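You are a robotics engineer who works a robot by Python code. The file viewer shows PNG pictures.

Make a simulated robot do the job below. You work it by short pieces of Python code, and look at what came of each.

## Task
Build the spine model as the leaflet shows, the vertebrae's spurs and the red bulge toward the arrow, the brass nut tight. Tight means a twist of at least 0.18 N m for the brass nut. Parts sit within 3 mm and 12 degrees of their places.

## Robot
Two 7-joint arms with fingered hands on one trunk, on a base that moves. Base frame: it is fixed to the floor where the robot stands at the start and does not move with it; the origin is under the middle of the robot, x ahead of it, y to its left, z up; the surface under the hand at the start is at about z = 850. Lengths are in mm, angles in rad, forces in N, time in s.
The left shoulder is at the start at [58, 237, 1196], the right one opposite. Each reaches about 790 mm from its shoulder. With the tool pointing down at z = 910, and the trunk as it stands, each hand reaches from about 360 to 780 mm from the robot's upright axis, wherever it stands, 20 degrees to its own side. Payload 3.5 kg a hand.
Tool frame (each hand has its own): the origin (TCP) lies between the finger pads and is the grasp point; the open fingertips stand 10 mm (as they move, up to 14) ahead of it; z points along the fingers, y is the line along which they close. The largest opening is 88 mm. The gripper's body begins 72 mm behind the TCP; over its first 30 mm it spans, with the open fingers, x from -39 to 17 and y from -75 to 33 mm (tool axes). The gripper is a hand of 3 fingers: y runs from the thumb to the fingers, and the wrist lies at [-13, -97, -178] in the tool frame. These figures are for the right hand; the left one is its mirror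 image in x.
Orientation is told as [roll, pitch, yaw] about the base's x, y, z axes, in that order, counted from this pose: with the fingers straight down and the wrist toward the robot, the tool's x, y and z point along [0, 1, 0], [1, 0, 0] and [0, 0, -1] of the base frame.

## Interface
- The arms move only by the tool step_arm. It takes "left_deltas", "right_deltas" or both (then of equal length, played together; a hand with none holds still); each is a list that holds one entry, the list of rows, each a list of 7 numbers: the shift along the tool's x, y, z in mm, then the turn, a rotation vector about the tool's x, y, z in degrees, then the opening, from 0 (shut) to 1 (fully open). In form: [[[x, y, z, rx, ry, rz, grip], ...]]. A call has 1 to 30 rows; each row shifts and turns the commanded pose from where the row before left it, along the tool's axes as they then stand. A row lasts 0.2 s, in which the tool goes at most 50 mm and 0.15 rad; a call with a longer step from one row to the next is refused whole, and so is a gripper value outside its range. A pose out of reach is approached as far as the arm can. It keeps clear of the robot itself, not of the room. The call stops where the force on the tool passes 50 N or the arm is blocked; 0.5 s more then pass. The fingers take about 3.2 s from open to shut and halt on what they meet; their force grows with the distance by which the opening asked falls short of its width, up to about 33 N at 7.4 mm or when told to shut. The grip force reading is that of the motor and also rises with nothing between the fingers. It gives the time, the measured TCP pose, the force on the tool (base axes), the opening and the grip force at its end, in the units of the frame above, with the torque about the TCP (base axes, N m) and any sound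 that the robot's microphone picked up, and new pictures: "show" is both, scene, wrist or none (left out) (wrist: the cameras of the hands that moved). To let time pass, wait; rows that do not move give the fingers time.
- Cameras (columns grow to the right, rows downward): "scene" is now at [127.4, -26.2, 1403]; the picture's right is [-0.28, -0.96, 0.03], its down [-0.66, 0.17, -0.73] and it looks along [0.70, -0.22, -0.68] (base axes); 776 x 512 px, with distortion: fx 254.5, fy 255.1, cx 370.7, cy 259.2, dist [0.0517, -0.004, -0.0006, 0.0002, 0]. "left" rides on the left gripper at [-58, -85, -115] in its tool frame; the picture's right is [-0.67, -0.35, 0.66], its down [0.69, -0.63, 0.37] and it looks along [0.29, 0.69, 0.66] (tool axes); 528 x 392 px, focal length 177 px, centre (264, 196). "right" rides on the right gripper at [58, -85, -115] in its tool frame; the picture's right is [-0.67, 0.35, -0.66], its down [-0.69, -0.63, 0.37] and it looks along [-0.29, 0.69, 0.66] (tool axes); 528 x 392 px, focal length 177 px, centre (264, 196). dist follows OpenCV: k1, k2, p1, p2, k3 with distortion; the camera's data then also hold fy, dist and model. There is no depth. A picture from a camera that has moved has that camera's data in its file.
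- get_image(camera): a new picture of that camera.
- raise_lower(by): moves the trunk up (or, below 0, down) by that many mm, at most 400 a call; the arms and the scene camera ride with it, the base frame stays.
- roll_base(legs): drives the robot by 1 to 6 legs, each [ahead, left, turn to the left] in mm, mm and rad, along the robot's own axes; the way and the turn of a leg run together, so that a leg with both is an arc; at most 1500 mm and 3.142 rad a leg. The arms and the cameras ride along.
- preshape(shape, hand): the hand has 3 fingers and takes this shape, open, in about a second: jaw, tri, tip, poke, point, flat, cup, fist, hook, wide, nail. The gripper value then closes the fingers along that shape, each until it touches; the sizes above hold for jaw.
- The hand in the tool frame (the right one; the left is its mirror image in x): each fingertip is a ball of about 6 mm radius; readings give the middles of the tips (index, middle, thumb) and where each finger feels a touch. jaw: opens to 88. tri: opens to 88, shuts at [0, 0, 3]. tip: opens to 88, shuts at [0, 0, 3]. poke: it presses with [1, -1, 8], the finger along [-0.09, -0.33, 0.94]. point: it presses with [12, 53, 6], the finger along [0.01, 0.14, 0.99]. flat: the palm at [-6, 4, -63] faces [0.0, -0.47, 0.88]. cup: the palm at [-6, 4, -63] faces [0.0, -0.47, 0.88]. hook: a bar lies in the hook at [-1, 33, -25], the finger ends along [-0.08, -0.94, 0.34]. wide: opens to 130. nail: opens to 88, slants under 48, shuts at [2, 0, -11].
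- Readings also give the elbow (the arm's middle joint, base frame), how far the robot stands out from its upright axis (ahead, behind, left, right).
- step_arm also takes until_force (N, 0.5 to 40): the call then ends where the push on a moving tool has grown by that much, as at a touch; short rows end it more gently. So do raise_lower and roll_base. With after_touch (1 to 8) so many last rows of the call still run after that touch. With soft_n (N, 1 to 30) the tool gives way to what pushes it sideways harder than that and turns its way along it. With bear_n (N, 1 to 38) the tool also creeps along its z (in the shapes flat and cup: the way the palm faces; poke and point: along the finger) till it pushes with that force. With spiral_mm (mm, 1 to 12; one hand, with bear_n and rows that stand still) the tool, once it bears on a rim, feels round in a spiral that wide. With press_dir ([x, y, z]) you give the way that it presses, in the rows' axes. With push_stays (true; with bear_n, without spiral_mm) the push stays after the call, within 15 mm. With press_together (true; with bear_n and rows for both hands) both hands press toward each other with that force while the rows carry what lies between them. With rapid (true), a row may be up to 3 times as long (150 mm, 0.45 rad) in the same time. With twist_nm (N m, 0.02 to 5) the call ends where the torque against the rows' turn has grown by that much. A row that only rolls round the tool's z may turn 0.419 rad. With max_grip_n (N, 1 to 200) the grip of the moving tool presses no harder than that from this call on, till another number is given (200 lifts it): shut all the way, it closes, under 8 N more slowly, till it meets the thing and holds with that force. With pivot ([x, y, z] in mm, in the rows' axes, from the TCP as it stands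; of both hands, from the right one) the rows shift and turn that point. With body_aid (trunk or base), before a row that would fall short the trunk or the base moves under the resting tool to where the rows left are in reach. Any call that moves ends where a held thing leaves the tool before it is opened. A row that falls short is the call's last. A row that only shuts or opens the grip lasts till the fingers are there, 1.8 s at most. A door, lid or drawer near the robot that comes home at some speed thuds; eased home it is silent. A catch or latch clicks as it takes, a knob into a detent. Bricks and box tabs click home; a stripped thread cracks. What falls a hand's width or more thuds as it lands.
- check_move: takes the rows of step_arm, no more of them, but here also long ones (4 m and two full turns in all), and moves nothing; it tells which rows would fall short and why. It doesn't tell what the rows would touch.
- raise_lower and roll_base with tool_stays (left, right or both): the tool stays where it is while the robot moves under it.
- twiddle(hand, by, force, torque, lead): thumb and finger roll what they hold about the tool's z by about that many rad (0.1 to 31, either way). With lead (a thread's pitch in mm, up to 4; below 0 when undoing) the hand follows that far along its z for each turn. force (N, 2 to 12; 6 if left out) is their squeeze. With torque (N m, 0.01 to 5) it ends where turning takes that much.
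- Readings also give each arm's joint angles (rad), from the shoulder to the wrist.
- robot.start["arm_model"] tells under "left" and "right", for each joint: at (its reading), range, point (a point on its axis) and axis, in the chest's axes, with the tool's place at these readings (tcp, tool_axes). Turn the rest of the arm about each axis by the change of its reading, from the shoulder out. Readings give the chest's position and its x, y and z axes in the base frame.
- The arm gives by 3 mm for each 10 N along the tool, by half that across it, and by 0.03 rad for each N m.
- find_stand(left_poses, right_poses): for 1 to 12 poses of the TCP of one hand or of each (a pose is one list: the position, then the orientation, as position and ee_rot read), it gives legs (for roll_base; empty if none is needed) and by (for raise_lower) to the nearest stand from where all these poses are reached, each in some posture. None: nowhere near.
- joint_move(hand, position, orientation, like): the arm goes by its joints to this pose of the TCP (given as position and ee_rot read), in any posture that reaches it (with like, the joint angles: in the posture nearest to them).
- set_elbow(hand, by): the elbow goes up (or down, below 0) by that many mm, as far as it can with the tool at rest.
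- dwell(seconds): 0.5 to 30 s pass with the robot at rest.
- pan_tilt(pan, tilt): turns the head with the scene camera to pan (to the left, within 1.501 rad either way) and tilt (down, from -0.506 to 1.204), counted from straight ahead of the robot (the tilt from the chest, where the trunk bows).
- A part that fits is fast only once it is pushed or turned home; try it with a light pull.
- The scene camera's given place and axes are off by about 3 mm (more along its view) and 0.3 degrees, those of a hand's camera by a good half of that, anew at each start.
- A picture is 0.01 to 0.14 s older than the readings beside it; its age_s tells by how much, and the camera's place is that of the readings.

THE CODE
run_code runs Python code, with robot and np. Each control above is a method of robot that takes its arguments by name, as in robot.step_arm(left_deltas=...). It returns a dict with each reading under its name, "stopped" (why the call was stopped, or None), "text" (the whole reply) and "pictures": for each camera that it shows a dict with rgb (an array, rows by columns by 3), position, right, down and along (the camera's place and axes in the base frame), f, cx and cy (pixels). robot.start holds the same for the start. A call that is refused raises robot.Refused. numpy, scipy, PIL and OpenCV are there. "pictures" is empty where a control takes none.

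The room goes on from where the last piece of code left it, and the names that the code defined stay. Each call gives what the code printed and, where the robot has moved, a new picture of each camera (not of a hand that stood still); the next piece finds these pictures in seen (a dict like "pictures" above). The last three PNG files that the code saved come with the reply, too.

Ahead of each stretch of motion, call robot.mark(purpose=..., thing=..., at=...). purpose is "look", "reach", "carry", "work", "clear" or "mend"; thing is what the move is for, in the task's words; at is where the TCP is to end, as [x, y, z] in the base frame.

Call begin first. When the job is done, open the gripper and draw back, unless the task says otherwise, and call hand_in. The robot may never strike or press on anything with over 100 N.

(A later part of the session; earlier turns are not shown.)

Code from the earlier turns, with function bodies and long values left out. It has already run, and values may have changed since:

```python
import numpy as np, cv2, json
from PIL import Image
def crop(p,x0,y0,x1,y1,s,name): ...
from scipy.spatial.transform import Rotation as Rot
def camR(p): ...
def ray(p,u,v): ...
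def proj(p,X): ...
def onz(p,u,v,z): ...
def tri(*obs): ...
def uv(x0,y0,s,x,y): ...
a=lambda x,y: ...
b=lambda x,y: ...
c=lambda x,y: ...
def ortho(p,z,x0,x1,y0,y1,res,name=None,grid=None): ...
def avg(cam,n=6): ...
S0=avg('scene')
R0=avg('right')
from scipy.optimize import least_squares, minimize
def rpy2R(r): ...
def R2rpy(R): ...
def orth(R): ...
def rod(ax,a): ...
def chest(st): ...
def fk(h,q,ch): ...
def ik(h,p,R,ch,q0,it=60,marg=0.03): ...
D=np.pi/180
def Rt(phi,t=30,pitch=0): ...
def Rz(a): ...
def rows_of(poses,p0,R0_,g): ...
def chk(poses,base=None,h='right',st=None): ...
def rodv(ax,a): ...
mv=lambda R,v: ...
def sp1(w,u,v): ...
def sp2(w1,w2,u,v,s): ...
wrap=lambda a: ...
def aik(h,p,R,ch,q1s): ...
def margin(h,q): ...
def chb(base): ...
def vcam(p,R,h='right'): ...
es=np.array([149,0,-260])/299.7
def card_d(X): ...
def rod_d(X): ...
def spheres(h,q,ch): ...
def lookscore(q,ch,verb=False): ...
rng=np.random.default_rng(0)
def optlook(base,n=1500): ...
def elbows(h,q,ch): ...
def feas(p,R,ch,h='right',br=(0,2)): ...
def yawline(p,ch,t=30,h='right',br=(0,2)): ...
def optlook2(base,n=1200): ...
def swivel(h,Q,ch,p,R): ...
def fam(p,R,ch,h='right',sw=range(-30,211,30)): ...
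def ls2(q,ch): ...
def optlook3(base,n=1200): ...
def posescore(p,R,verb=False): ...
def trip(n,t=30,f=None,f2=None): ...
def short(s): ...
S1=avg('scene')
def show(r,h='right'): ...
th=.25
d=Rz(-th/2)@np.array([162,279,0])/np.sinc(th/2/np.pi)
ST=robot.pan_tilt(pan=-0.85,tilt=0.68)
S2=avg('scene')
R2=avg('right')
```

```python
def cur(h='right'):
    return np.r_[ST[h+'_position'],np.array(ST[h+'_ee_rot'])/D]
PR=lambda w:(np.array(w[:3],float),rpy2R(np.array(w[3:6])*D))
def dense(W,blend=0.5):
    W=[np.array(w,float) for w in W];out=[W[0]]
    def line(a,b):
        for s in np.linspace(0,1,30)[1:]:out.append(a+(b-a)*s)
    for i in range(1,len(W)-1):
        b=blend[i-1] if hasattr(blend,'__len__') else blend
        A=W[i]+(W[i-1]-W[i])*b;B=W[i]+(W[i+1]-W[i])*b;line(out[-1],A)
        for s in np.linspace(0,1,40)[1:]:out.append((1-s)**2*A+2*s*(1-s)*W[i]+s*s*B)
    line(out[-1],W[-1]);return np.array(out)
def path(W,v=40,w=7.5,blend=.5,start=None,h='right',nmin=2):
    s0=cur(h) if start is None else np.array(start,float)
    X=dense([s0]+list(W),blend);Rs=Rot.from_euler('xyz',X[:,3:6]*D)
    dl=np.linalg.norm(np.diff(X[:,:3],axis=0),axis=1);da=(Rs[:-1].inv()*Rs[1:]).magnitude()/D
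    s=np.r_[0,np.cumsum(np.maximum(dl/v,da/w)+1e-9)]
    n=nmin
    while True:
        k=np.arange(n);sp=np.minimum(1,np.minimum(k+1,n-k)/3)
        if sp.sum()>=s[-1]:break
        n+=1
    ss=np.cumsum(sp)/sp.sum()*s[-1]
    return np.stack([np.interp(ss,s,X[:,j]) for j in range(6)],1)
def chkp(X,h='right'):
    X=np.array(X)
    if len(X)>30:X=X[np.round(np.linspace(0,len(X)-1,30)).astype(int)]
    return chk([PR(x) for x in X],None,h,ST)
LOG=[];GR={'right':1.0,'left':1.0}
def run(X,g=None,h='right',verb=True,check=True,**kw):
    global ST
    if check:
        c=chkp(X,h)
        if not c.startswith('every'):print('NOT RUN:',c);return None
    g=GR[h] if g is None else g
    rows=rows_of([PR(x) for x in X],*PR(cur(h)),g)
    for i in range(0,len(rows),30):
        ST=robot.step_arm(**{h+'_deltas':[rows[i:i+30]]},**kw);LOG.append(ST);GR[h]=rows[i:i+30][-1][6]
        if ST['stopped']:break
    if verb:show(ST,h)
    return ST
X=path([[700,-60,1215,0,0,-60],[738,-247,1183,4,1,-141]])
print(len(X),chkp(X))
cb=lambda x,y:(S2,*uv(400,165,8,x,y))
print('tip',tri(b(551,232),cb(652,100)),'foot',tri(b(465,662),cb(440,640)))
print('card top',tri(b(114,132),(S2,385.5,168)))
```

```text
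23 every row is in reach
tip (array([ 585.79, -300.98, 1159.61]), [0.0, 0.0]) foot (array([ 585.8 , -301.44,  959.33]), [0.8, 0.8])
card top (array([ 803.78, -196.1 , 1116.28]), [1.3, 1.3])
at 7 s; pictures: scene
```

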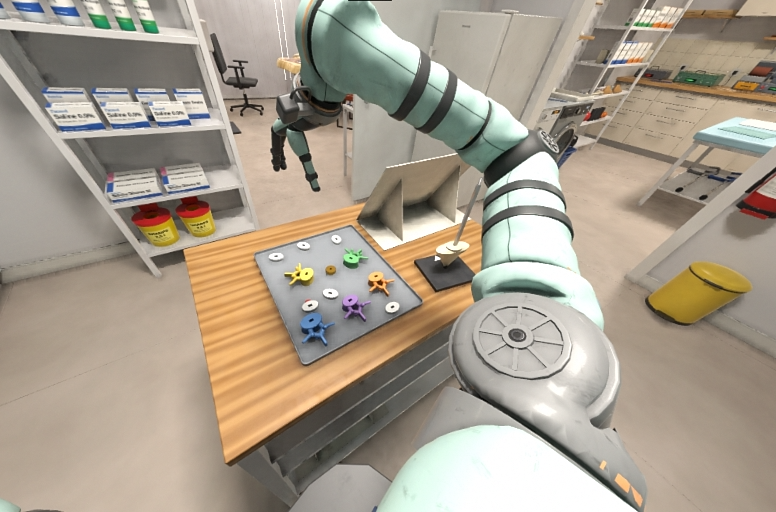

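```python
robot.mark(purpose='look',thing='leaflet',at=[738,-247,1183])
run(X)
R3=avg('right',10);S3=avg('scene')
def cardview(p,name,res=0.35):
    w=np.arange(450,-20,-res);s=np.arange(-20,320,res);Sg,Wg=np.meshgrid(s,w,indexing='ij')
    ey=np.array([-.025,-1,0])
    pts=np.array([802,-196,1117])+Sg.ravel()[:,None]*es+Wg.ravel()[:,None]*ey
    q=proj(p,pts).astype(np.float32)
    Image.fromarray(cv2.remap(p['rgb'],q[:,0].reshape(Sg.shape),q[:,1].reshape(Sg.shape),cv2.INTER_LANCZOS4)).save(name)
cardview(R3,'a.png')
```

```text
stopped: None t 12.0
  right_position [740.7, -246.1, 1183.5]
  right_ee_rot [0.066, 0.014, -2.463]
  right_ft_force [-0.1, -0.2, 0.6]
  right_ft_torque [0.0, 0.02, 0.0]
  right_grip_width 87.6
  right_grip_force 0.1
  right_shape jaw
  right_fingertips [[5.1, 49.6, 2.0], [-8.2, 50.9, 3.2], [0.0, -49.8, 1.1]]
  right_joint angles [1.789, 1.059, -2.251, 0.052, 2.883, -2.672, 2.985]
  right_elbow [550.6, -44.6, 1274.8]
  right joints allow a turn about the tool's z of [0.0, 0.0]
  robot x, y, heading [160.1, 278.7, 0.253]
  chest position [163.5, 275.4, 1189.2]
at 12 s; pictures: scene, right, a.png
```

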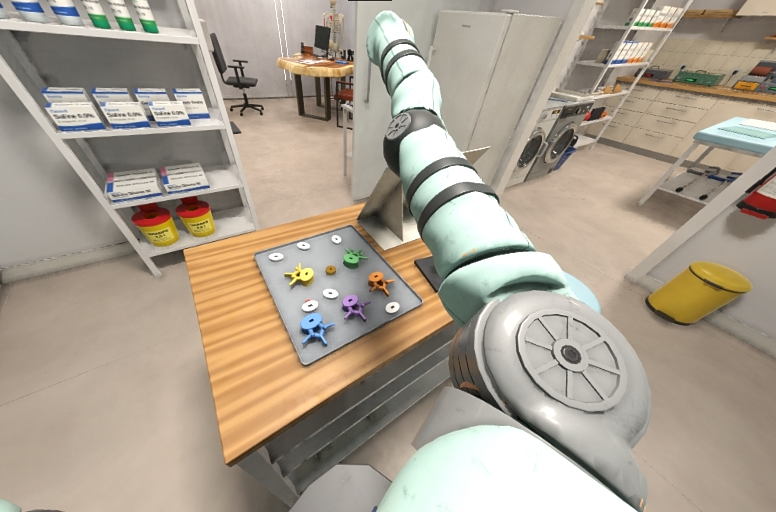

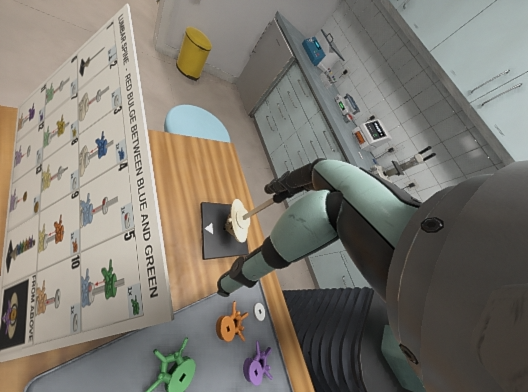

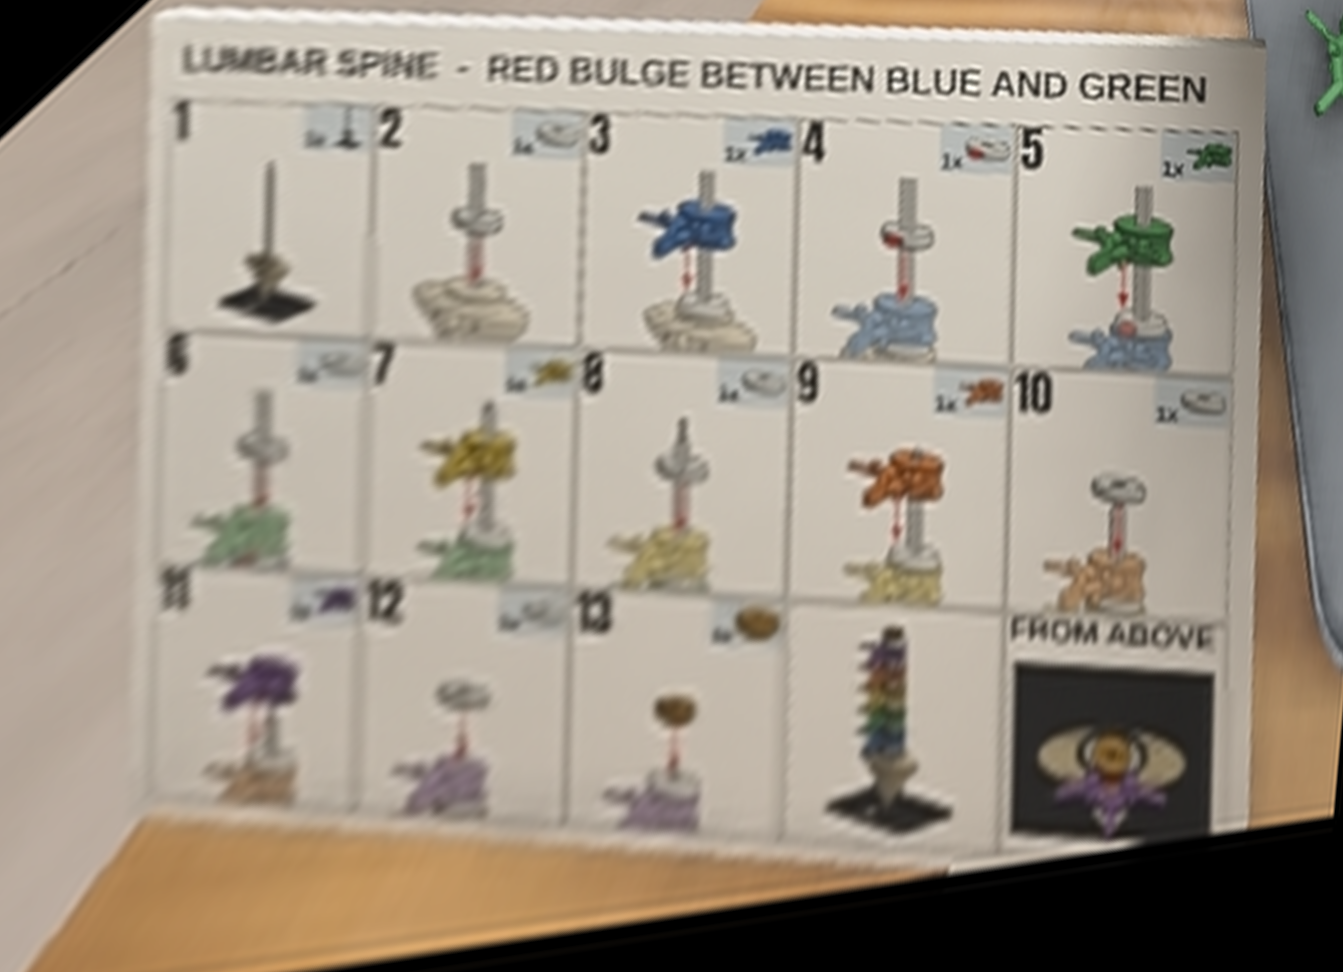

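```python
from scipy.ndimage import map_coordinates, gaussian_filter1d
def samp(p,q):
    im=p.get('rgbf',p['rgb']).astype(np.float32)
    return np.stack([map_coordinates(im[...,k],[q[...,1],q[...,0]],order=1,mode='nearest') for k in range(3)],-1)
def rim(c,ang,a,b,n=72,Rb=None):
    t=np.linspace(0,2*np.pi,n,endpoint=False);L=np.stack([b*np.cos(t),a*np.sin(t),0*t],1)
    R=Rz(ang*D) if Rb is None else Rb@Rz(ang*D)
    return np.array(c)+L@R.T
def edges(p,X,w=2.5):
    q=proj(p,X);tg=np.roll(q,-1,0)-np.roll(q,1,0);n=np.stack([tg[:,1],-tg[:,0]],1);n/=np.linalg.norm(n,axis=1)[:,None]
    n*=np.sign(((q-q.mean(0))*n).sum(1))[:,None]
    s=np.arange(-w-1,w+1.01,.1);I=samp(p,q[:,None]+s[None,:,None]*n[:,None])
    g=np.linalg.norm(gaussian_filter1d(I,5,axis=1,order=1),axis=2)*10
    gg=g*np.exp(-.5*(s/w)**2);k=gg[:,10:-10].argmax(1)+10
    for i in range(len(k)):
        while k[i]<len(s)-1 and g[i,k[i]+1]>g[i,k[i]]:k[i]+=1
        while k[i]>0 and g[i,k[i]-1]>g[i,k[i]]:k[i]-=1
    st=g[np.arange(len(k)),k];H,Wd=p['rgb'].shape[:2]
    okk=(st>6)&(abs(s[k])<w)&(q[:,0]>3)&(q[:,0]<Wd-4)&(q[:,1]>3)&(q[:,1]<H-4)
    return q+s[k][:,None]*n,n,okk,I
def fitpart(views,x0,free=(0,1,2,3,4,5),w=2.5):
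    x=np.array(x0,float);free=list(free)
    for it in range(4):
        E=[edges(p,rim(x[:3],*x[3:]),w if it<2 else 1.5) for p in views]
        def f(y):
            z=x.copy();z[free]=y;X=rim(z[:3],*z[3:])
            return np.concatenate([(((proj(p,X)-e[0])*e[1]).sum(1))[e[2]] for p,e in zip(views,E)])
        r=least_squares(f,x[free],loss='cauchy',f_scale=.3);x[free]=r.x
    return x,np.median(abs(r.fun))
PT=dict(blue=[618,127,879,183,26,18],purple=[623,19,879,185,22,15.5],orange=[658,-86,879,177,23,16],yellow=[764,77,879,57,24,16.5],green=[758,-63,879,-75,25,17],
 dA=[559,-72,861,0,22,16],dR=[673,108,861,-8,22,16],dB=[684,46,861,-50,22,16],dC=[893,120,861,-35,22,16],dD=[902,29,861,-68,22,16],dE=[882,-78,861,-100,22,16])
for n,x0 in PT.items():
    print(n)
    for vn,p in dict(R0=R0,R2=R2,R3=R3,S0=S0,S2=S2).items():
        q=proj(p,x0[:3])[0]
        if not(8<q[0] and q[1]<p['rgb'].shape[0]-10):continue
        if (vn=='R2' and n in('green','dE')) or (vn=='R3' and n not in('green','orange','purple','dA')):continue
        x,e=fitpart([p],x0,(0,1,3,4,5));print('   ',vn,x,round(e,2))
crop(R3,140,190,290,392,6,'a.png')
```

```text
blue
    R0 [620.25 128.36 879.   177.04  27.    18.39] 0.16
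    R2 [620.42 125.16 879.   183.89  24.97  18.27] 0.17
    S0 [618.89 130.07 879.   182.23  25.35  19.4 ] 0.11
    S2 [618.97 128.8  879.   187.58  24.74  18.92] 0.19
purple
    R0 [624.88  20.07 879.   178.83  21.83  16.  ] 0.1
    R2 [624.6   17.89 879.   184.95  21.99  15.18] 0.11
    R3 [619.13  11.35 879.   191.74  21.37  16.07] 0.17
    S0 [623.48  21.06 879.   183.18  21.14  16.11] 0.1
    S2 [622.82  19.37 879.   191.54  21.05  15.67] 0.1
orange
    R0 [660.35 -84.83 879.   175.56  23.12  16.65] 0.1
    R2 [659.96 -86.38 879.   178.68  23.28  16.41] 0.1
    R3 [658.19 -91.41 879.   160.22  26.64  19.61] 0.2
    S0 [658.94 -85.03 879.   177.45  23.13  17.82] 0.11
    S2 [658.8  -86.37 879.   182.26  23.24  16.56] 0.11
yellow
    R0 [765.09  77.85 879.    52.23  24.57  18.21] 0.1
    R2 [764.65  75.2  879.    50.06  24.35  17.43] 0.11
    S0 [764.76  78.68 879.    53.17  25.7   18.08] 0.09
    S2 [764.72  76.51 879.    51.15  24.67  17.83] 0.11
green
    R0 [759.33 -61.52 879.   -61.62  25.89  17.73] 0.1
    S0 [758.93 -61.78 879.   -67.88  26.19  17.99] 0.1
    S2 [758.03 -63.77 879.   -66.16  24.8   18.17] 0.11
dA
    R0 [561.1  -69.35 861.     3.65  21.21  15.33] 0.11
    R3 [554.58 -78.24 861.     4.45  20.72  15.3 ] 0.1
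    S0 [559.19 -69.53 861.     3.17  21.49  15.91] 0.1
    S2 [558.7  -71.94 861.     4.86  20.56  15.  ] 0.1
dR
    R0 [674.49 109.93 861.    -9.02  22.3   15.42] 0.11
    R2 [673.69 106.3  861.    -4.26  20.59  15.18] 0.1
    S0 [673.8  110.39 861.   -10.88  21.75  15.76] 0.1
    S2 [673.3  108.42 861.    -3.04  20.57  15.22] 0.1
dB
    R0 [684.82  48.14 861.   -44.65  21.83  15.25] 0.1
    R2 [683.68  44.03 861.   -45.76  20.97  15.16] 0.1
    S0 [683.84  47.85 861.   -47.11  22.5   15.5 ] 0.09
    S2 [683.28  45.32 861.   -47.33  21.18  15.16] 0.09
dC
    R0 [894.93 122.98 861.   -34.76  21.97  15.45] 0.1
    R2 [892.47 118.48 861.   -28.27  21.    15.04] 0.1
    S0 [896.09 122.58 861.   -35.8   22.21  16.32] 0.1
    S2 [894.59 119.13 861.   -36.4   21.58  16.15] 0.09
dD
    R0 [904.29  32.31 861.   -58.73  23.24  15.27] 0.1
    R2 [901.5   27.64 861.   -56.92  21.57  15.35] 0.1
    S0 [904.3   30.18 861.   -61.93  23.76  15.33] 0.09
    S2 [904.3   27.83 861.   -60.54  22.66  16.08] 0.09
dE
    R0 [882.41 -75.95 861.   -97.15  21.52  15.83] 0.1
    S0 [ 883.8   -77.75  861.   -100.5    22.98   15.6 ] 0.1
    S2 [ 883.18  -80.63  861.   -102.68   22.53   15.64] 0.08
at 12 s; pictures: a.png
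```

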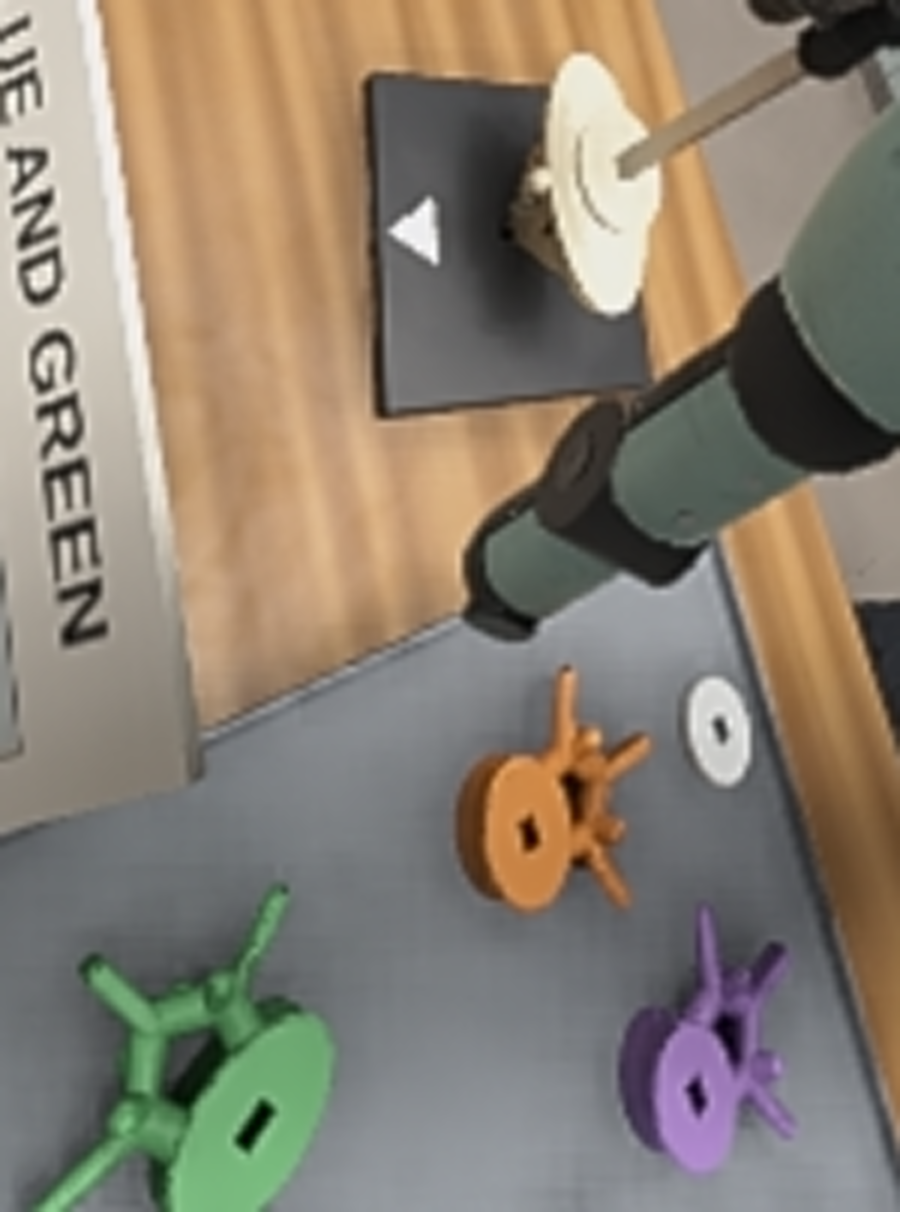

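```python
for n,(x,y,f) in dict(dE=(882,-78,-100),dD=(902,28,-59),dC=(893,119,-33),dB=(684,45,-46),dA=(559,-72,4)).items():
    c0=cur()
    X=path([[(740+x)/2-40,max(y,-70),1170,15,0,(f-141)/2],[x,y,930,30,0,f]])
    X2=[[x,y,860,30,0,f],[x,y,950,30,0,f],[(x+585)/2-30,(y-300)/2+60,1150,30,0,(f-12)/2],[585,-300,1200,30,0,-12],[585,-300,1080,30,0,-12],[585,-300,965,30,0,-12]]
    print(n,len(X),short(chkp(X)),'|',short(chkp(np.vstack([X[::2],X[-1:],X2]))),len(X[::2])+1)
```

```text
dE 13 row 1, 2, 3, 4, 5, 6, 7, 8, 9, 10, 11, 12, 13 (row 1: joint 4, 5, 7 at its end; short by 9.0 mm and 0.017  | row 1, 2, 3, 4, 5, 6, 7, 8, 9, 10, 11, 12, 13, 14 (row 1: joint 4, 5, 7 at its end; short by 9.0 mm and 0.017  8
dD 15 row 1, 2, 3, 4, 5, 6, 7, 8, 9, 10, 11, 12, 13, 14, 15 (row 1: joint 4, 5, 7 at its end; short by 9.0 mm and 0.035  | row 1, 2, 3, 4, 5, 6, 7, 8, 9, 10, 11, 12, 13, 14, 15 (row 1: joint 4, 5, 7 at its end; short by 9.0 mm and 0.035  9
dC 18 row 1, 2, 3, 4, 5, 6, 7, 8, 9, 10, 11, 12, 13, 14, 15, 16, 17, 18 (row 1: joint 4, 5, 7 at its end; short by 10.0 mm and 0.035  | row 1, 2, 3, 4, 5, 6, 7, 8, 9, 10, 11, 12, 13, 14, 15, 16 (row 1: joint 4, 5, 7 at its end; short by 10.0 mm and 0.035  10
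dB 16 row 1, 2, 3, 4, 5, 6, 7, 8, 9, 10, 11, 12, 13, 14, 15, 16 (row 1: joint 4, 5, 7 at its end; short by 11.0 mm and 0.035  | row 1, 2, 3, 4, 5, 6, 7, 8, 9, 10, 11, 12, 13, 14, 15 (row 1: joint 4, 5, 7 at its end; short by 11.0 mm and 0.035  9
dA 22 row 1, 2, 3, 4, 5, 6, 7, 8, 9, 10, 11, 12, 13, 14, 15, 16, 17, 18, 19, 20, 21, 22 (row 1: joint 4, 5 at its end; short by 7.0 mm and 0.035  | row 1, 2, 3, 4, 5, 6, 7, 8, 9, 10, 11, 12, 13, 14, 15, 16, 17, 18 (row 1: joint 4, 5 at its end; short by 7.0 mm and 0.035  12
at 12 s; pictures: scene
```

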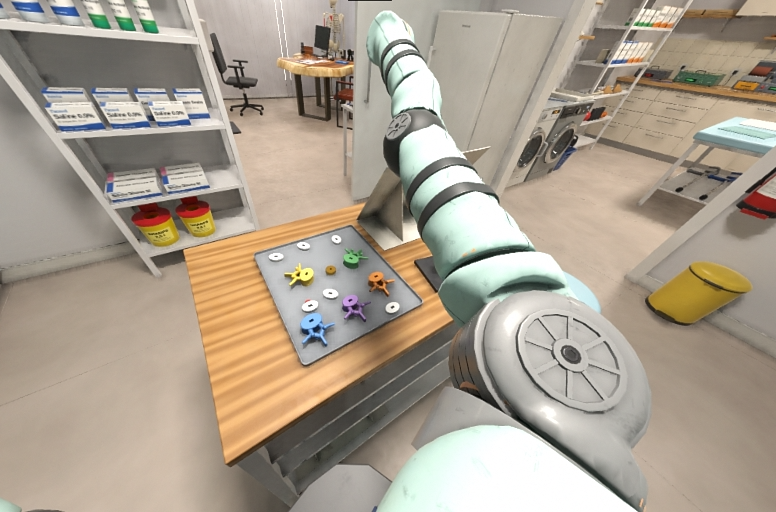

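```python
ch=chest(ST)
for n,p,f,t in [('rodtop V',[585,-300,1195],-102,30),('rodbot V',[585,-300,985],-102,30),('rodtop Vn',[585,-300,1195],78,-36),('rodbot Vn',[585,-300,985],78,-36),('rodtop D',[585,-300,1190],-12,30),('rodbot D',[585,-300,965],-12,30),
  ('blue',[620,126,868],93,30),('blue n',[620,126,868],-87,-36),('orange',[660,-86,868],88,30),('orange n',[660,-86,868],-92,-36),('purple n',[624,18,868],-85,-36),('green',[758,-63,868],-155,30),('green n',[758,-63,868],25,-36),('yellow',[765,76,868],-39,30),('dA',[559,-72,860],4,30),('dE',[882,-78,860],-100,30),('dC',[893,119,860],-33,30)]:
    print(n);fam(p,Rt(f,t),ch,sw=range(-20,121,20))
```

```text
1  1.35  1.28 -1.76  1.76  2.69 m 0.31  | 
   80  1.91  2.39 -1.68  1.31  2.69 -1.53  0.37 m 0.17  |  1.82  2.39 -1.66  1.31 -1.26  1.48  2.60 m 0.18  | 
  100  1.51  2.38 -1.57  1.32  2.93 -1.37  0.17 m-0.07  |  1.50  2.38 -1.57  1.32 -0.98  1.37  2.53 m 0.18  | 
  120  0.91  2.40 -1.41  1.31 -2.88 -1.26 -0.16 m-0.02  |  1.05  2.39 -1.45  1.31 -0.57  1.27  2.36 m 0.17  | 
rodbot D
  -20  0.35  0.71  1.49  1.41  1.81 -2.67  0.69 m 0.20  |  0.36  0.71  1.50  1.41  2.69  2.68  1.57 m 0.17  | 
    0  0.12  0.75  1.31  1.41  1.84 -2.30  0.58 m 0.57  |  0.12  0.75  1.31  1.41 -2.97  2.30  2.04 m-0.11  | 
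   20 -0.11  0.83  1.14  1.40  1.92 -1.95  0.47 m 0.91  | -0.11  0.83  1.14  1.40 -2.49  1.95  2.34 m 0.37  | 
   40 -0.26  0.90  1.03  1.40  1.99 -1.73  0.40 m 0.87  | -0.26  0.90  1.03  1.40 -2.22  1.73  2.48 m 0.52  | 
   60 -0.48  1.04  0.88  1.39  2.14 -1.42  0.27 m 0.67  | -0.48  1.04  0.88  1.39 -1.82  1.42  2.60 m 0.40  | 
   80 -0.70  1.19  0.75  1.38  2.34 -1.15  0.10 m 0.45  | -0.75  1.23  0.73  1.37 -1.33  1.09  2.60 m 0.40  | 
  100 -0.94  1.37  0.66  1.36  2.67 -0.92 -0.17 m 0.19  | -0.94  1.37  0.66  1.36 -0.96  0.92  2.49 m 0.22  | 
  120  1.96  2.32 -2.51  1.35  3.04 -0.86 -0.49 m-0.18  |  1.85  2.26 -2.49  1.36 -0.38  0.83  2.10 m 0.08  | 
blue
   40  0.55  0.70 -0.21  1.39  2.40 -2.27  0.00 m 0.46  |  0.55  0.70 -0.21  1.39 -2.39  2.27  1.50 m 0.48  | 
   60  0.60  0.85 -0.43  1.39  2.44 -2.03 -0.16 m 0.43  |  0.64  0.90 -0.52  1.39 -1.93  1.93  1.66 m 0.93  | 
   80  0.74  1.02 -0.78  1.40  2.55 -1.73 -0.38 m 0.31  |  0.74  1.02 -0.78  1.40 -1.65  1.73  1.71 m 1.12  | 
  100  0.98  1.14 -1.22  1.41  2.73 -1.48 -0.61 m 0.14  |  0.98  1.14 -1.22  1.41 -1.27  1.48  1.68 m 1.11  | 
  120  1.27  1.17 -1.69  1.41  2.96 -1.30 -0.86 m-0.10  |  1.27  1.17 -1.69  1.41 -0.91  1.30  1.56 m 0.88  | 
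blue n
  100  1.31  0.77 -1.53  1.34  2.76 -2.70 -2.72 m 0.10  |  1.31  0.77 -1.53  1.34 -2.68  2.70 -1.88 m 0.16  | 
  120  1.46  0.75 -1.78  1.34  2.67 -2.38 -3.00 m 0.01  |  1.53  0.74 -1.90  1.34 -2.10  2.26 -1.58 m 0.60  | 
orange
   60  0.69  1.00 -0.33  0.70  2.70 -2.50 -0.44 m 0.16  |  0.70  1.04 -0.44  0.70 -2.25  2.42  0.79 m 0.44  | 
   80  0.76  1.11 -0.71  0.71  2.86 -2.27 -0.63 m 0.00  |  0.79  1.13 -0.80  0.71 -1.83  2.23  0.87 m 0.63  | 
  100  0.88  1.18 -1.09  0.72  3.04 -2.12 -0.79 m-0.18  |  0.92  1.19 -1.21  0.72 -1.46  2.08  0.89 m 0.68  | 
  120  1.07  1.21 -1.60  0.72 -2.97 -1.99 -0.98 m-0.11  |  1.06  1.21 -1.58  0.72 -1.16  1.99  0.85 m 0.68  | 
orange n
  -20  0.81  0.13  0.78  1.20 -0.07 -2.73  1.93 m 0.13  |  0.81  0.13  0.78  1.20  0.73  2.73  2.72 m 0.13  | 
  100  1.09  1.12 -1.36  1.21  2.36 -2.57  3.00 m 0.01  |  1.09  1.12 -1.36  1.21 -2.86  2.57 -2.23 m-0.00  | 
  120  1.34  1.12 -1.81  1.21  2.37 -2.21  2.76 m 0.24  |  1.34  1.12 -1.81  1.21 -2.34  2.21 -1.95 m 0.52  | 
purple n
  100  1.16  1.03 -1.42  1.48  2.59 -2.72 -2.88 m 0.13  |  1.19  1.03 -1.46  1.48 -2.81  2.66 -2.02 m 0.05  | 
  120  1.46  1.01 -1.89  1.48  2.45 -2.20  3.02 m-0.02  |  1.46  1.01 -1.89  1.48 -2.25  2.20 -1.68 m 0.62  | 
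green
  -20  0.96  0.19  0.67  0.85 -0.04 -2.55 -2.68 m 0.31  |  0.98  0.16  0.73  0.85  1.03  2.50 -1.56 m 0.37  | 
    0  0.90  0.29  0.39  0.85  0.52 -2.83 -2.35 m 0.03  |  0.90  0.29  0.39  0.85  1.12  2.83 -1.74 m 0.03  | 
   80  1.07  0.81 -1.05  0.86  2.04 -2.66 -1.85 m 0.20  |  1.04  0.79 -0.95  0.85  2.78  2.75 -1.05 m 0.08  | 
  100  1.21  0.86 -1.43  0.86  2.15 -2.39 -2.00 m 0.47  |  1.21  0.86 -1.43  0.86 -2.80  2.39 -0.66 m 0.07  | 
  120  1.32  0.86 -1.70  0.86  2.25 -2.22 -2.09 m 0.62  |  1.36  0.85 -1.80  0.86 -2.34  2.15 -0.48 m 0.52  | 
green n
  -20  0.46 -0.02  0.72  1.81  0.32 -1.42 -0.66 m 0.38  |  0.51 -0.08  0.81  1.81  2.62  1.41  1.58 m 0.24  | 
    0  0.32  0.20  0.47  1.80  0.42 -1.44 -0.36 m 0.60  |  0.35  0.13  0.54  1.81  2.71  1.44  1.87 m 0.16  | 
   20  0.23  0.46  0.24  1.80  0.51 -1.42 -0.06 m 0.72  |  0.24  0.39  0.29  1.80  2.82  1.42  2.19 m 0.05  | 
   40  0.19  0.69  0.05  1.80  0.58 -1.37  0.19 m 0.72  |  0.19  0.69  0.05  1.80  2.95  1.37  2.55 m-0.08  | 
   60  0.21  0.94 -0.17  1.80  0.63 -1.30  0.44 m 0.72  |  0.21  0.94 -0.17  1.80  3.05  1.29  2.86 m-0.19  | 
   80  0.31  1.18 -0.46  1.80  0.65 -1.20  0.70 m 0.71  |  0.37  1.26 -0.58  1.81 -3.12  1.16 -2.98 m-0.26  | 
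  100  0.58  1.39 -0.91  1.82  0.64 -1.09  0.98 m 0.70  |  0.72  1.43 -1.11  1.82 -3.09  1.06 -2.63 m-0.23  | 
  120  1.28  1.46 -1.84  1.83  0.53 -0.96  1.39 m 0.69  |  1.09  1.47 -1.60  1.83 -3.11  0.99 -2.38 m-0.24  | 
yellow
  -20  0.42 -0.12  0.53  1.85  0.26 -1.49  1.06 m 0.28  |  0.42 -0.12  0.53  1.85  2.54  1.49 -2.94 m 0.06  | 
    0  0.32  0.11  0.29  1.84  0.38 -1.52  1.35 m 0.51  |  0.34  0.06  0.34  1.84  2.61  1.52 -2.74 m 0.25  | 
   20  0.28  0.32  0.11  1.84  0.48 -1.53  1.59 m 0.67  |  0.28  0.32  0.11  1.84  2.73  1.53 -2.44 m 0.14  | 
   40  0.28  0.60 -0.11  1.84  0.59 -1.49  1.88 m 0.67  |  0.28  0.60 -0.11  1.84  2.86  1.49 -2.13 m 0.00  | 
   60  0.35  0.87 -0.36  1.84  0.66 -1.42  2.15 m 0.67  |  0.35  0.87 -0.36  1.84  2.99  1.42 -1.80 m-0.13  | 
   80  0.51  1.10 -0.69  1.85  0.70 -1.32  2.41 m 0.59  |  0.51  1.10 -0.69  1.85  3.11  1.32 -1.47 m-0.24  | 
  100  0.83  1.27 -1.16  1.87  0.70 -1.20  2.68 m 0.33  |  0.96  1.30 -1.34  1.87 -3.09  1.16 -1.01 m-0.22  | 
  120  1.26  1.30 -1.74  1.87  0.65 -1.07  2.96 m 0.05  |  1.30  1.30 -1.79  1.87 -3.07  1.07 -0.74 m-0.21  | 
dA
  -20  0.28  0.01  1.28  2.03  1.84 -2.66  0.63 m 0.20  |  0.30  0.00  1.30  2.03  2.70  2.70  1.49 m 0.16  | 
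    0  0.02  0.13  1.01  2.02  1.73 -2.20  0.51 m 0.49  |  0.02  0.13  1.01  2.02 -2.97  2.20  2.09 m-0.10  | 
   20 -0.19  0.32  0.79  2.01  1.70 -1.82  0.45 m 0.50  | -0.19  0.32  0.79  2.01 -2.58  1.82  2.45 m 0.28  | 
   40 -0.38  0.54  0.60  2.00  1.70 -1.44  0.41 m 0.51  | -0.33  0.47  0.66  2.01 -2.35  1.55  2.65 m 0.35  | 
   60 -0.52  0.80  0.45  1.99  1.71 -1.07  0.35 m 0.52  | -0.48  0.72  0.49  2.00 -2.08  1.17  2.87 m 0.13  | 
   80 -0.62  1.01  0.35  1.99  1.75 -0.79  0.30 m 0.53  | -0.61  0.99  0.36  1.99 -1.82  0.81  3.02 m-0.02  | 
  100 -0.73  1.27  0.24  1.98  1.88 -0.45  0.16 m 0.42  | -0.76  1.36  0.20  1.98 -1.34  0.35  3.03 m-0.03  | 
  120 -0.83  1.55  0.12  1.97  2.64 -0.15 -0.59 m 0.22  | -0.83  1.55  0.12  1.97 -0.58  0.15  2.48 m 0.32  | 
dE
  -20  0.93  0.23  0.69  0.85 -0.53 -1.46  2.28 m 0.63  |  0.93  0.23  0.69  0.85  1.76  1.46 -1.70 m 0.63  | 
    0  0.87  0.33  0.42  0.84 -0.25 -1.58  2.41 m 0.59  |  0.86  0.36  0.36  0.84  2.00  1.60 -1.65 m 0.76  | 
   20  0.83  0.47  0.10  0.84  0.08 -1.68  2.58 m 0.42  |  0.83  0.47  0.10  0.84  2.21  1.68 -1.58 m 0.65  | 
   40  0.84  0.61 -0.22  0.84  0.41 -1.73  2.75 m 0.26  |  0.84  0.61 -0.22  0.84  2.48  1.73 -1.46 m 0.38  | 
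   60  0.90  0.74 -0.58  0.84  0.72 -1.73  2.90 m 0.10  |  0.90  0.74 -0.58  0.84  2.80  1.73 -1.30 m 0.06  | 
   80  1.00  0.84 -0.94  0.85  0.97 -1.67  3.01 m-0.01  |  1.03  0.86 -1.04  0.85 -3.09  1.64 -1.09 m-0.23  | 
  100  1.13  0.90 -1.31  0.85  1.20 -1.56  3.09 m-0.08  |  1.17  0.91 -1.41  0.86 -2.78  1.53 -0.94 m 0.08  | 
  120  1.28  0.91 -1.68  0.86  1.40 -1.43  3.13 m-0.13  |  1.32  0.90 -1.79  0.86 -2.47  1.39 -0.80 m 0.39  | 
dC
  -20  0.79  0.05  0.60  1.18  0.15 -1.17  0.96 m 0.46  |  0.79  0.05  0.60  1.18  2.65  1.17 -2.82 m 0.18  | 
    0  0.72  0.22  0.30  1.18  0.31 -1.19  1.19 m 0.62  |  0.73  0.19  0.35  1.18  2.77  1.19 -2.64 m 0.09  | 
   40  0.72  0.60 -0.30  1.18  0.61 -1.12  1.64 m 1.00  |  0.71  0.57 -0.25  1.18  3.12  1.13 -2.15 m-0.26  | 
   60  0.81  0.77 -0.64  1.18  0.73 -1.02  1.85 m 1.15  |  0.82  0.78 -0.67  1.18 -2.95  1.02 -1.82 m-0.08  | 
   80  0.92  0.87 -0.92  1.19  0.80 -0.94  2.00 m 1.00  |  0.97  0.90 -1.02  1.19 -2.80  0.90 -1.56 m 0.06  | 
  100  1.11  0.96 -1.31  1.19  0.85 -0.81  2.20 m 0.80  |  1.17  0.97 -1.43  1.20 -2.67  0.76 -1.27 m 0.19  | 
  120  1.32  0.97 -1.71  1.20  0.87 -0.67  2.42 m 0.58  |  1.39  0.96 -1.84  1.19 -2.60  0.62 -0.97 m 0.27  |
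at 12 s; pictures: none, as the robot has not moved
```

```python
for n,p,f,t in [('rodtop V',[585,-300,1195],-102,30),('rodmid V',[585,-300,1090],-102,30),('rodbot V',[585,-300,985],-102,30),('rodtop Vn',[585,-300,1195],78,-36),('rodbot Vn',[585,-300,1015],78,-36),('rodtop D',[585,-300,1190],-12,30),('rodmid D',[585,-300,1080],-12,30),('rodtop N',[585,-300,1160],-20,0)]:
    print(n);fam(p,Rt(f,t),ch,sw=range(-20,121,20))
```

```text
rodtop V
  -20  0.87  0.78  1.04  1.98  0.77 -3.01  1.99 m-0.15  |  0.87  0.78  1.04  1.98  1.03  3.01  2.25 m-0.15  | 
   40  2.95  2.55 -2.10  1.98  1.82 -2.86  2.97 m-0.00  |  2.95  2.55 -2.10  1.98  2.37  2.86 -2.77 m-0.00  | 
   60  2.46  2.43 -1.88  2.00  1.74 -2.40  2.82 m 0.13  | -0.49  1.41  1.17  1.93  2.85  2.63 -2.34 m 0.01  | 
   80  1.91  2.39 -1.57  2.00  1.74 -2.05  2.76 m 0.17  |  1.85  2.39 -1.53  2.00 -2.74  2.01 -1.72 m 0.13  | 
  100  1.44  2.42 -1.30  2.00  1.76 -1.76  2.71 m 0.14  |  1.44  2.42 -1.30  2.00 -2.47  1.76 -1.52 m 0.14  | 
  120  0.93  2.53 -1.06  1.98  1.80 -1.40  2.64 m 0.04  |  0.93  2.53 -1.06  1.98 -2.14  1.40 -1.30 m 0.04  | 
rodmid V
  -20  0.67  0.51  1.17  2.10  0.38 -2.44  1.59 m 0.41  |  0.68  0.51  1.17  2.10  1.64  2.43  2.85 m 0.16  | 
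    0  0.41  0.64  1.05  2.09  0.89 -2.74  2.13 m 0.12  |  0.41  0.64  1.05  2.09  1.66  2.74  2.90 m 0.10  | 
   20  0.07  0.86  0.93  2.08  1.43 -2.87  2.71 m-0.00  |  0.07  0.86  0.93  2.08  1.97  2.87 -3.03 m-0.03  | 
   40 -0.15  1.01  0.91  2.07  1.49 -2.66  2.80 m 0.20  | -0.21  1.05  0.91  2.07  2.51  2.60 -2.46 m 0.26  | 
   60 -0.43  1.18  0.92  2.06  1.50 -2.37  2.84 m 0.16  | -0.43  1.18  0.92  2.06  2.86  2.37 -2.08 m 0.00  | 
   80 -0.82  1.34  1.04  2.04  1.49 -2.04  2.87 m 0.13  | -0.98  1.39  1.11  2.04 -2.91  1.93 -1.52 m-0.05  | 
  100  1.71  2.41 -1.79  2.11  1.43 -1.64  2.84 m 0.16  |  1.57  2.40 -1.71  2.11 -2.63  1.57 -1.21 m 0.17  | 
  120  1.12  2.40 -1.43  2.11  1.45 -1.34  2.89 m 0.12  |  1.12  2.40 -1.43  2.11 -2.45  1.34 -1.01 m 0.17  | 
rodbot V
  -20  0.45  0.29  1.19  2.09  0.27 -2.04  1.53 m 0.42  |  0.45  0.29  1.19  2.09  2.05  2.04 -2.98 m 0.02  | 
    0  0.19  0.43  1.00  2.08  0.56 -2.19  1.92 m 0.43  |  0.19  0.43  1.00  2.08  2.16  2.19 -2.77 m 0.24  | 
   20 -0.04  0.61  0.86  2.07  0.82 -2.25  2.27 m 0.44  | -0.04  0.61  0.86  2.07  2.35  2.25 -2.48 m 0.44  | 
   40 -0.26  0.82  0.74  2.06  1.00 -2.18  2.55 m 0.45  | -0.19  0.75  0.77  2.06  2.53  2.21 -2.23 m 0.33  | 
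   60 -0.41  0.97  0.69  2.05  1.08 -2.08  2.69 m 0.31  | -0.41  0.97  0.69  2.05  2.82  2.08 -1.86 m 0.05  | 
   80 -0.66  1.21  0.66  2.04  1.15 -1.87  2.86 m 0.14  |  2.45  2.65 -2.48  2.04  3.07  1.77 -1.47 m-0.21  | 
  100  2.12  2.43 -2.40  2.06  1.08 -1.57  2.94 m 0.06  | -1.13  1.51  0.81  2.01 -2.87  1.54 -1.00 m-0.00  | 
  120  1.54  2.25 -2.05  2.09  1.10 -1.34  3.10 m-0.10  |  1.24  2.22 -1.82  2.09 -2.73  1.25 -0.68 m 0.13  | 
rodtop Vn
   20 -0.12  1.34  1.28  1.28  2.72 -2.52 -0.63 m 0.14  | -0.12  1.34  1.28  1.28 -2.42  2.52  0.51 m 0.34  | 
   40 -0.37  1.38  1.30  1.27  2.70 -2.25 -0.86 m 0.17  | -0.46  1.39  1.31  1.27 -1.95  2.17  0.70 m 0.69  | 
   60  2.38  2.41 -1.78  1.30  2.77 -1.99 -1.16 m 0.09  | -0.76  1.43  1.37  1.27 -1.64  1.95  0.74 m 0.39  | 
   80  1.95  2.38 -1.67  1.30  2.95 -1.77 -1.39 m-0.09  |  1.79  2.37 -1.62  1.31 -1.16  1.71  0.62 m 0.19  | 
  100  1.32  2.38 -1.49  1.30 -2.98 -1.59 -1.71 m-0.12  |  1.48  2.37 -1.53  1.31 -0.91  1.62  0.54 m 0.19  | 
  120  0.93  2.40 -1.39  1.30 -2.69 -1.55 -1.91 m 0.17  |  1.02  2.39 -1.41  1.30 -0.54  1.55  0.36 m 0.17  | 
rodbot Vn
    0  0.13  0.84  1.31  1.44  2.53 -2.85 -0.64 m 0.01  |  0.16  0.83  1.32  1.44  2.95  2.97 -0.21 m-0.11  | 
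   20 -0.11  0.92  1.17  1.44  2.35 -2.29 -1.05 m 0.51  | -0.11  0.92  1.17  1.44 -2.46  2.29  0.42 m 0.41  | 
   40 -0.28  0.99  1.08  1.43  2.37 -2.03 -1.21 m 0.49  | -0.33  1.01  1.06  1.43 -2.04  1.96  0.60 m 0.82  | 
   60 -0.52  1.11  0.97  1.42  2.47 -1.70 -1.43 m 0.39  | -0.52  1.11  0.97  1.42 -1.71  1.70  0.67 m 0.63  | 
   80 -0.79  1.25  0.89  1.41  2.65 -1.43 -1.67 m 0.21  | -0.79  1.25  0.89  1.41 -1.31  1.43  0.65 m 0.36  | 
  100  2.08  2.45 -2.27  1.40  2.89 -1.31 -1.94 m-0.03  |  1.96  2.41 -2.26  1.41 -0.85  1.26  0.42 m 0.16  | 
  120  1.52  2.28 -2.13  1.43 -2.92 -1.18 -2.30 m-0.05  |  1.52  2.28 -2.13  1.43 -0.42  1.18  0.19 m 0.29  | 
rodtop D
    0  0.20  1.25  1.30  1.30  2.45 -2.81  1.34 m 0.05  |  0.24  1.25  1.30  1.30  2.93  2.93  1.85 m-0.07  | 
   20 -0.12  1.31  1.29  1.29  2.33 -2.33  1.00 m 0.53  | -0.13  1.31  1.29  1.29 -2.52  2.32  2.43 m 0.35  | 
   40 -0.38  1.35  1.30  1.29  2.36 -2.07  0.84 m 0.50  | -0.38  1.35  1.30  1.29 -2.18  2.07  2.59 m 0.42  | 
   60 -0.76  1.41  1.35  1.28  2.47 -1.76  0.64 m 0.39  | -0.76  1.41  1.35  1.28 -1.76  1.76  2.69 m 0.31  | 
   80  1.91  2.39 -1.68  1.31  2.69 -1.53  0.37 m 0.17  |  1.82  2.39 -1.66  1.31 -1.26  1.48  2.60 m 0.18  | 
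  100  1.51  2.38 -1.57  1.32  2.93 -1.37  0.17 m-0.07  |  1.50  2.38 -1.57  1.32 -0.98  1.37  2.53 m 0.18  | 
  120  0.91  2.40 -1.41  1.31 -2.88 -1.26 -0.16 m-0.02  |  1.05  2.39 -1.45  1.31 -0.57  1.27  2.36 m 0.17  | 
rodmid D
    0  0.15  0.97  1.32  1.43  2.15 -2.59  1.00 m 0.27  |  0.23  0.96  1.36  1.43  2.93  2.77  1.84 m-0.07  | 
   20 -0.12  1.04  1.22  1.43  2.13 -2.16  0.78 m 0.70  | -0.12  1.04  1.22  1.43 -2.51  2.16  2.42 m 0.35  | 
   40 -0.31  1.10  1.16  1.42  2.17 -1.91  0.66 m 0.69  | -0.31  1.10  1.16  1.42 -2.20  1.91  2.57 m 0.43  | 
   60 -0.60  1.20  1.10  1.41  2.29 -1.59  0.49 m 0.55  | -0.60  1.20  1.10  1.41 -1.80  1.59  2.69 m 0.31  | 
   80 -0.92  1.31  1.08  1.40  2.47 -1.31  0.29 m 0.23  | -0.92  1.31  1.08  1.40 -1.40  1.31  2.70 m 0.23  | 
  100  1.87  2.43 -2.02  1.42  2.74 -1.15  0.01 m 0.12  |  1.73  2.40 -1.99  1.42 -0.88  1.10  2.47 m 0.17  | 
  120  1.24  2.33 -1.81  1.43 -3.01 -1.00 -0.38 m-0.15  |  1.24  2.33 -1.81  1.43 -0.40  1.00  2.23 m 0.24  | 
rodtop N
   20 -0.01  1.21  1.16  1.69  1.96 -2.53  1.12 m 0.33  |  0.11  1.17  1.15  1.70  2.84  2.71  2.03 m 0.02  | 
   40 -0.38  1.30  1.22  1.68  1.91 -2.11  0.96 m 0.76  | -0.38  1.30  1.22  1.68 -2.67  2.11  2.66 m 0.19  | 
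   60 -0.68  1.36  1.31  1.68  1.92 -1.85  0.88 m 0.47  | -0.68  1.36  1.31  1.68 -2.39  1.85  2.85 m 0.15  | 
   80  1.81  2.45 -1.59  1.73  2.02 -1.38  0.66 m 0.12  |  1.97  2.45 -1.65  1.73 -2.03  1.49  2.98 m 0.02  | 
  100  1.46  2.46 -1.45  1.73  2.12 -1.17  0.56 m 0.11  |  1.46  2.46 -1.45  1.73 -1.66  1.17  3.06 m-0.06  | 
  120  0.98  2.51 -1.28  1.72  2.36 -0.88  0.34 m 0.06  |  0.84  2.53 -1.24  1.72 -1.08  0.80  2.97 m 0.03  |
at 12 s; pictures: none, as the robot has not moved
```

```python
def sol(w,sw,ch=None,h='right',near=None):
    ch=ch or chest(ST);p,R=PR(w)
    with np.errstate(invalid='ignore'):Q=aik(h,p,R,ch,np.linspace(-1.15,2.96,1500))[[0,2]].reshape(-1,7)
    Q=Q[margin(h,Q)>0.02]
    if len(Q)==0:return None
    d=abs(wrap((swivel(h,Q,ch,p,R)-sw)*D))+.02*abs(Q[:,0]) if near is None else np.linalg.norm(Q-near,axis=1)
    return Q[d.argmin()]
def jpath(q1,q0=None,n=11,h='right'):
    q0=np.array(ST[h+'_joint angles']) if q0 is None else q0;ch=chest(ST)
    for s in np.linspace(0,1,n):
        q=q0+(q1-q0)*s;p,R,_,_=fk(h,q,ch);X,r=spheres(h,q,ch)
        print('  ',np.round(p),np.round(R2rpy(R)/D),'card %.0f rod %.0f low %.0f'%((card_d(X)-r).min(),(rod_d(X)-r).min(),(X[:,2]-r).min()))
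for w,s in [([902,28,940,30,0,-59],50),([893,119,940,30,0,-33],50),([882,-78,940,30,0,-100],40),([760,20,1060,30,0,-60],50)]:
    q=sol(w,s);print(w,q);jpath(q)
```

```text
[902, 28, 940, 30, 0, -59] [ 0.8   0.79 -0.37  1.28  0.72 -1.55  2.22]
   [ 737. -246. 1186.] [   4.    1. -141.] card 58 rod 100 low 1150
   [ 756. -225. 1125.] [  -1.   -3. -134.] card -1 rod 123 low 1107
   [ 772. -200. 1066.] [  -5.   -5. -125.] card -5 rod 151 low 1046
   [ 787. -170. 1012.] [  -8.   -6. -116.] card -0 rod 182 low 992
   [ 802. -135.  964.] [  -9.   -4. -105.] card 36 rod 208 low 945
   [816. -97. 924.] [ -8.  -1. -95.] card 58 rod 206 low 907
   [832. -57. 897.] [ -5.   2. -86.] card 86 rod 204 low 877
   [849. -19. 884.] [  2.   5. -77.] card 115 rod 201 low 861
   [868.  11. 887.] [ 10.   6. -69.] card 139 rod 197 low 864
   [886.  29. 906.] [ 20.   4. -62.] card 153 rod 193 low 884
   [902.  28. 940.] [ 30.   0. -59.] card 153 rod 190 low 922
[893, 119, 940, 30, 0, -33] [ 0.81  0.76 -0.4   1.33  0.83 -1.32  1.79]
   [ 737. -246. 1186.] [   4.    1. -141.] card 58 rod 100 low 1150
   [ 760. -218. 1121.] [  -2.   -2. -132.] card 3 rod 130 low 1104
   [ 779. -185. 1058.] [  -7.   -2. -121.] card -14 rod 164 low 1041
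   [ 794. -147.  999.] [ -11.   -0. -110.] card 14 rod 201 low 982
   [ 807. -103.  948.] [-13.   3. -98.] card 50 rod 212 low 927
   [819. -54. 907.] [-12.   8. -85.] card 88 rod 211 low 882
   [831.  -4. 879.] [ -7.  12. -72.] card 133 rod 210 low 850
   [845.  45. 868.] [  1.  15. -60.] card 178 rod 208 low 837
   [860.  86. 875.] [ 11.  14. -48.] card 208 rod 205 low 845
   [877. 112. 900.] [ 21.   9. -38.] card 216 rod 202 low 874
   [893. 119. 940.] [ 30.   0. -33.] card 216 rod 199 low 922
[882, -78, 940, 30, 0, -100] [ 0.88  0.71 -0.24  1.04  0.64 -2.01  2.81]
   [ 737. -246. 1186.] [   4.    1. -141.] card 58 rod 100 low 1150
   [ 753. -228. 1135.] [   1.   -4. -136.] card 3 rod 119 low 1116
   [ 768. -206. 1086.] [  -1.   -8. -130.] card 10 rod 143 low 1064
   [ 784. -182. 1041.] [  -2.  -11. -123.] card -8 rod 170 low 1017
   [ 799. -155. 1001.] [  -3.  -11. -116.] card 22 rod 199 low 976
   [ 815. -126.  967.] [  -1.  -11. -110.] card 37 rod 221 low 943
   [831. -98. 942.] [   2.   -9. -104.] card 54 rod 221 low 919
   [847. -75. 926.] [   7.   -6. -100.] card 70 rod 219 low 906
   [862. -61. 922.] [ 14.  -4. -98.] card 78 rod 217 low 903
   [875. -61. 927.] [ 22.  -2. -98.] card 75 rod 214 low 910
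   [882. -78. 940.] [  30.    0. -100.] card 57 rod 212 low 922
[760, 20, 1060, 30, 0, -60] [ 0.59  0.98 -0.1   2.04  1.33 -2.39  2.72]
   [ 737. -246. 1186.] [   4.    1. -141.] card 58 rod 100 low 1150
   [ 747. -218. 1108.] [  -6.   -5. -132.] card 14 rod 118 low 1089
   [ 751. -182. 1040.] [ -15.   -7. -121.] card -3 rod 142 low 1019
   [ 752. -141.  985.] [ -21.   -6. -109.] card 39 rod 170 low 965
   [752. -97. 945.] [-24.  -3. -97.] card 86 rod 182 low 928
   [753. -54. 921.] [-22.   2. -87.] card 121 rod 174 low 901
   [756. -14. 915.] [-16.   6. -77.] card 149 rod 166 low 892
   [761.  17. 928.] [ -7.   8. -69.] card 169 rod 158 low 903
   [766.  35. 958.] [  4.   8. -63.] card 177 rod 152 low 933
   [ 768.   36. 1004.] [ 17.   5. -60.] card 170 rod 148 low 981
   [ 760.   20. 1060.] [ 30.   0. -60.] card 149 rod 147 low 1001
at 12 s; pictures: none, as the robot has not moved
```

```python
q0=np.array(ST['right_joint angles']);ch=chest(ST);best=[]
for i in range(500):
    w=rng.uniform([780,-40,1020,10,-5,-100],[900,60,1200,30,5,-55]);q=sol(w,rng.uniform(40,90))
    if q is None or q[3]<.7 or margin('right',q)<.25:continue
    cl=1e9;dev=0;p0=fk('right',q0,ch)[0]
    for s in np.linspace(0,1,16):
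        qq=q0+(q-q0)*s;X,r=spheres('right',qq,ch);cl=min(cl,(card_d(X)-r).min());dev=max(dev,np.linalg.norm(fk('right',qq,ch)[0]-(p0+(w[:3]-p0)*s)))
    best.append((min(cl,45)-dev*.1-w[2]*.05,cl,dev,w,q))
best.sort(key=lambda x:-x[0])
for bb in best[:5]:print(bb)
jpath(best[0][4])
```

```text
(np.float64(-55.1022744666699), np.float64(12.459420579305466), np.float64(84.07082614822872), array([ 865.57,   18.3 , 1183.09,   12.2 ,    0.45,  -73.27]), array([ 1.5 ,  0.96, -0.71,  1.06,  1.65, -2.57,  2.69]))
(np.float64(-56.62175822975316), np.float64(8.128574322006187), np.float64(128.45505532418483), array([ 856.45,   55.97, 1038.1 ,   13.8 ,   -0.46,  -66.15]), array([ 1.02,  0.69, -0.27,  1.34,  1.1 , -2.46,  2.51]))
(np.float64(-58.16189735558042), np.float64(2.1702911675424126), np.float64(86.84024534771204), array([ 891.65,    3.81, 1032.96,   10.28,    3.83,  -67.67]), array([ 1.18,  0.85, -0.51,  1.  ,  1.19, -2.12,  2.29]))
(np.float64(-58.46014221209999), np.float64(7.287379535162081), np.float64(114.14194378812792), array([ 862.74,   53.63, 1086.67,   11.32,   -1.4 ,  -65.27]), array([ 1.16,  0.74, -0.34,  1.25,  1.25, -2.56,  2.54]))
(np.float64(-58.870990266119954), np.float64(3.1930446922808855), np.float64(97.3576906873945), array([ 865.07,   38.08, 1046.57,   13.62,    0.94,  -69.58]), array([ 1.19,  0.94, -0.69,  1.26,  1.41, -2.27,  2.65]))
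   [ 737. -246. 1186.] [   4.    1. -141.] card 58 rod 100 low 1150
   [ 749. -224. 1158.] [  -1.   -1. -135.] card 28 rod 117 low 1141
   [ 763. -199. 1135.] [  -5.   -2. -128.] card 27 rod 141 low 1118
   [ 777. -172. 1118.] [  -8.   -3. -120.] card 31 rod 169 low 1100
   [ 792. -143. 1106.] [  -9.   -2. -112.] card 12 rod 200 low 1089
   [ 807. -112. 1101.] [  -9.   -1. -104.] card 22 rod 228 low 1084
   [ 822.  -81. 1102.] [ -8.  -0. -97.] card 49 rod 228 low 1085
   [ 836.  -51. 1112.] [ -5.   1. -90.] card 83 rod 227 low 1093
   [ 848.  -23. 1128.] [ -0.   1. -83.] card 117 rod 225 low 1109
   [ 859.    0. 1152.] [  5.   1. -78.] card 150 rod 223 low 1133
   [ 866.   18. 1183.] [ 12.   0. -73.] card 179 rod 221 low 1144
at 12 s; pictures: none, as the robot has not moved
```

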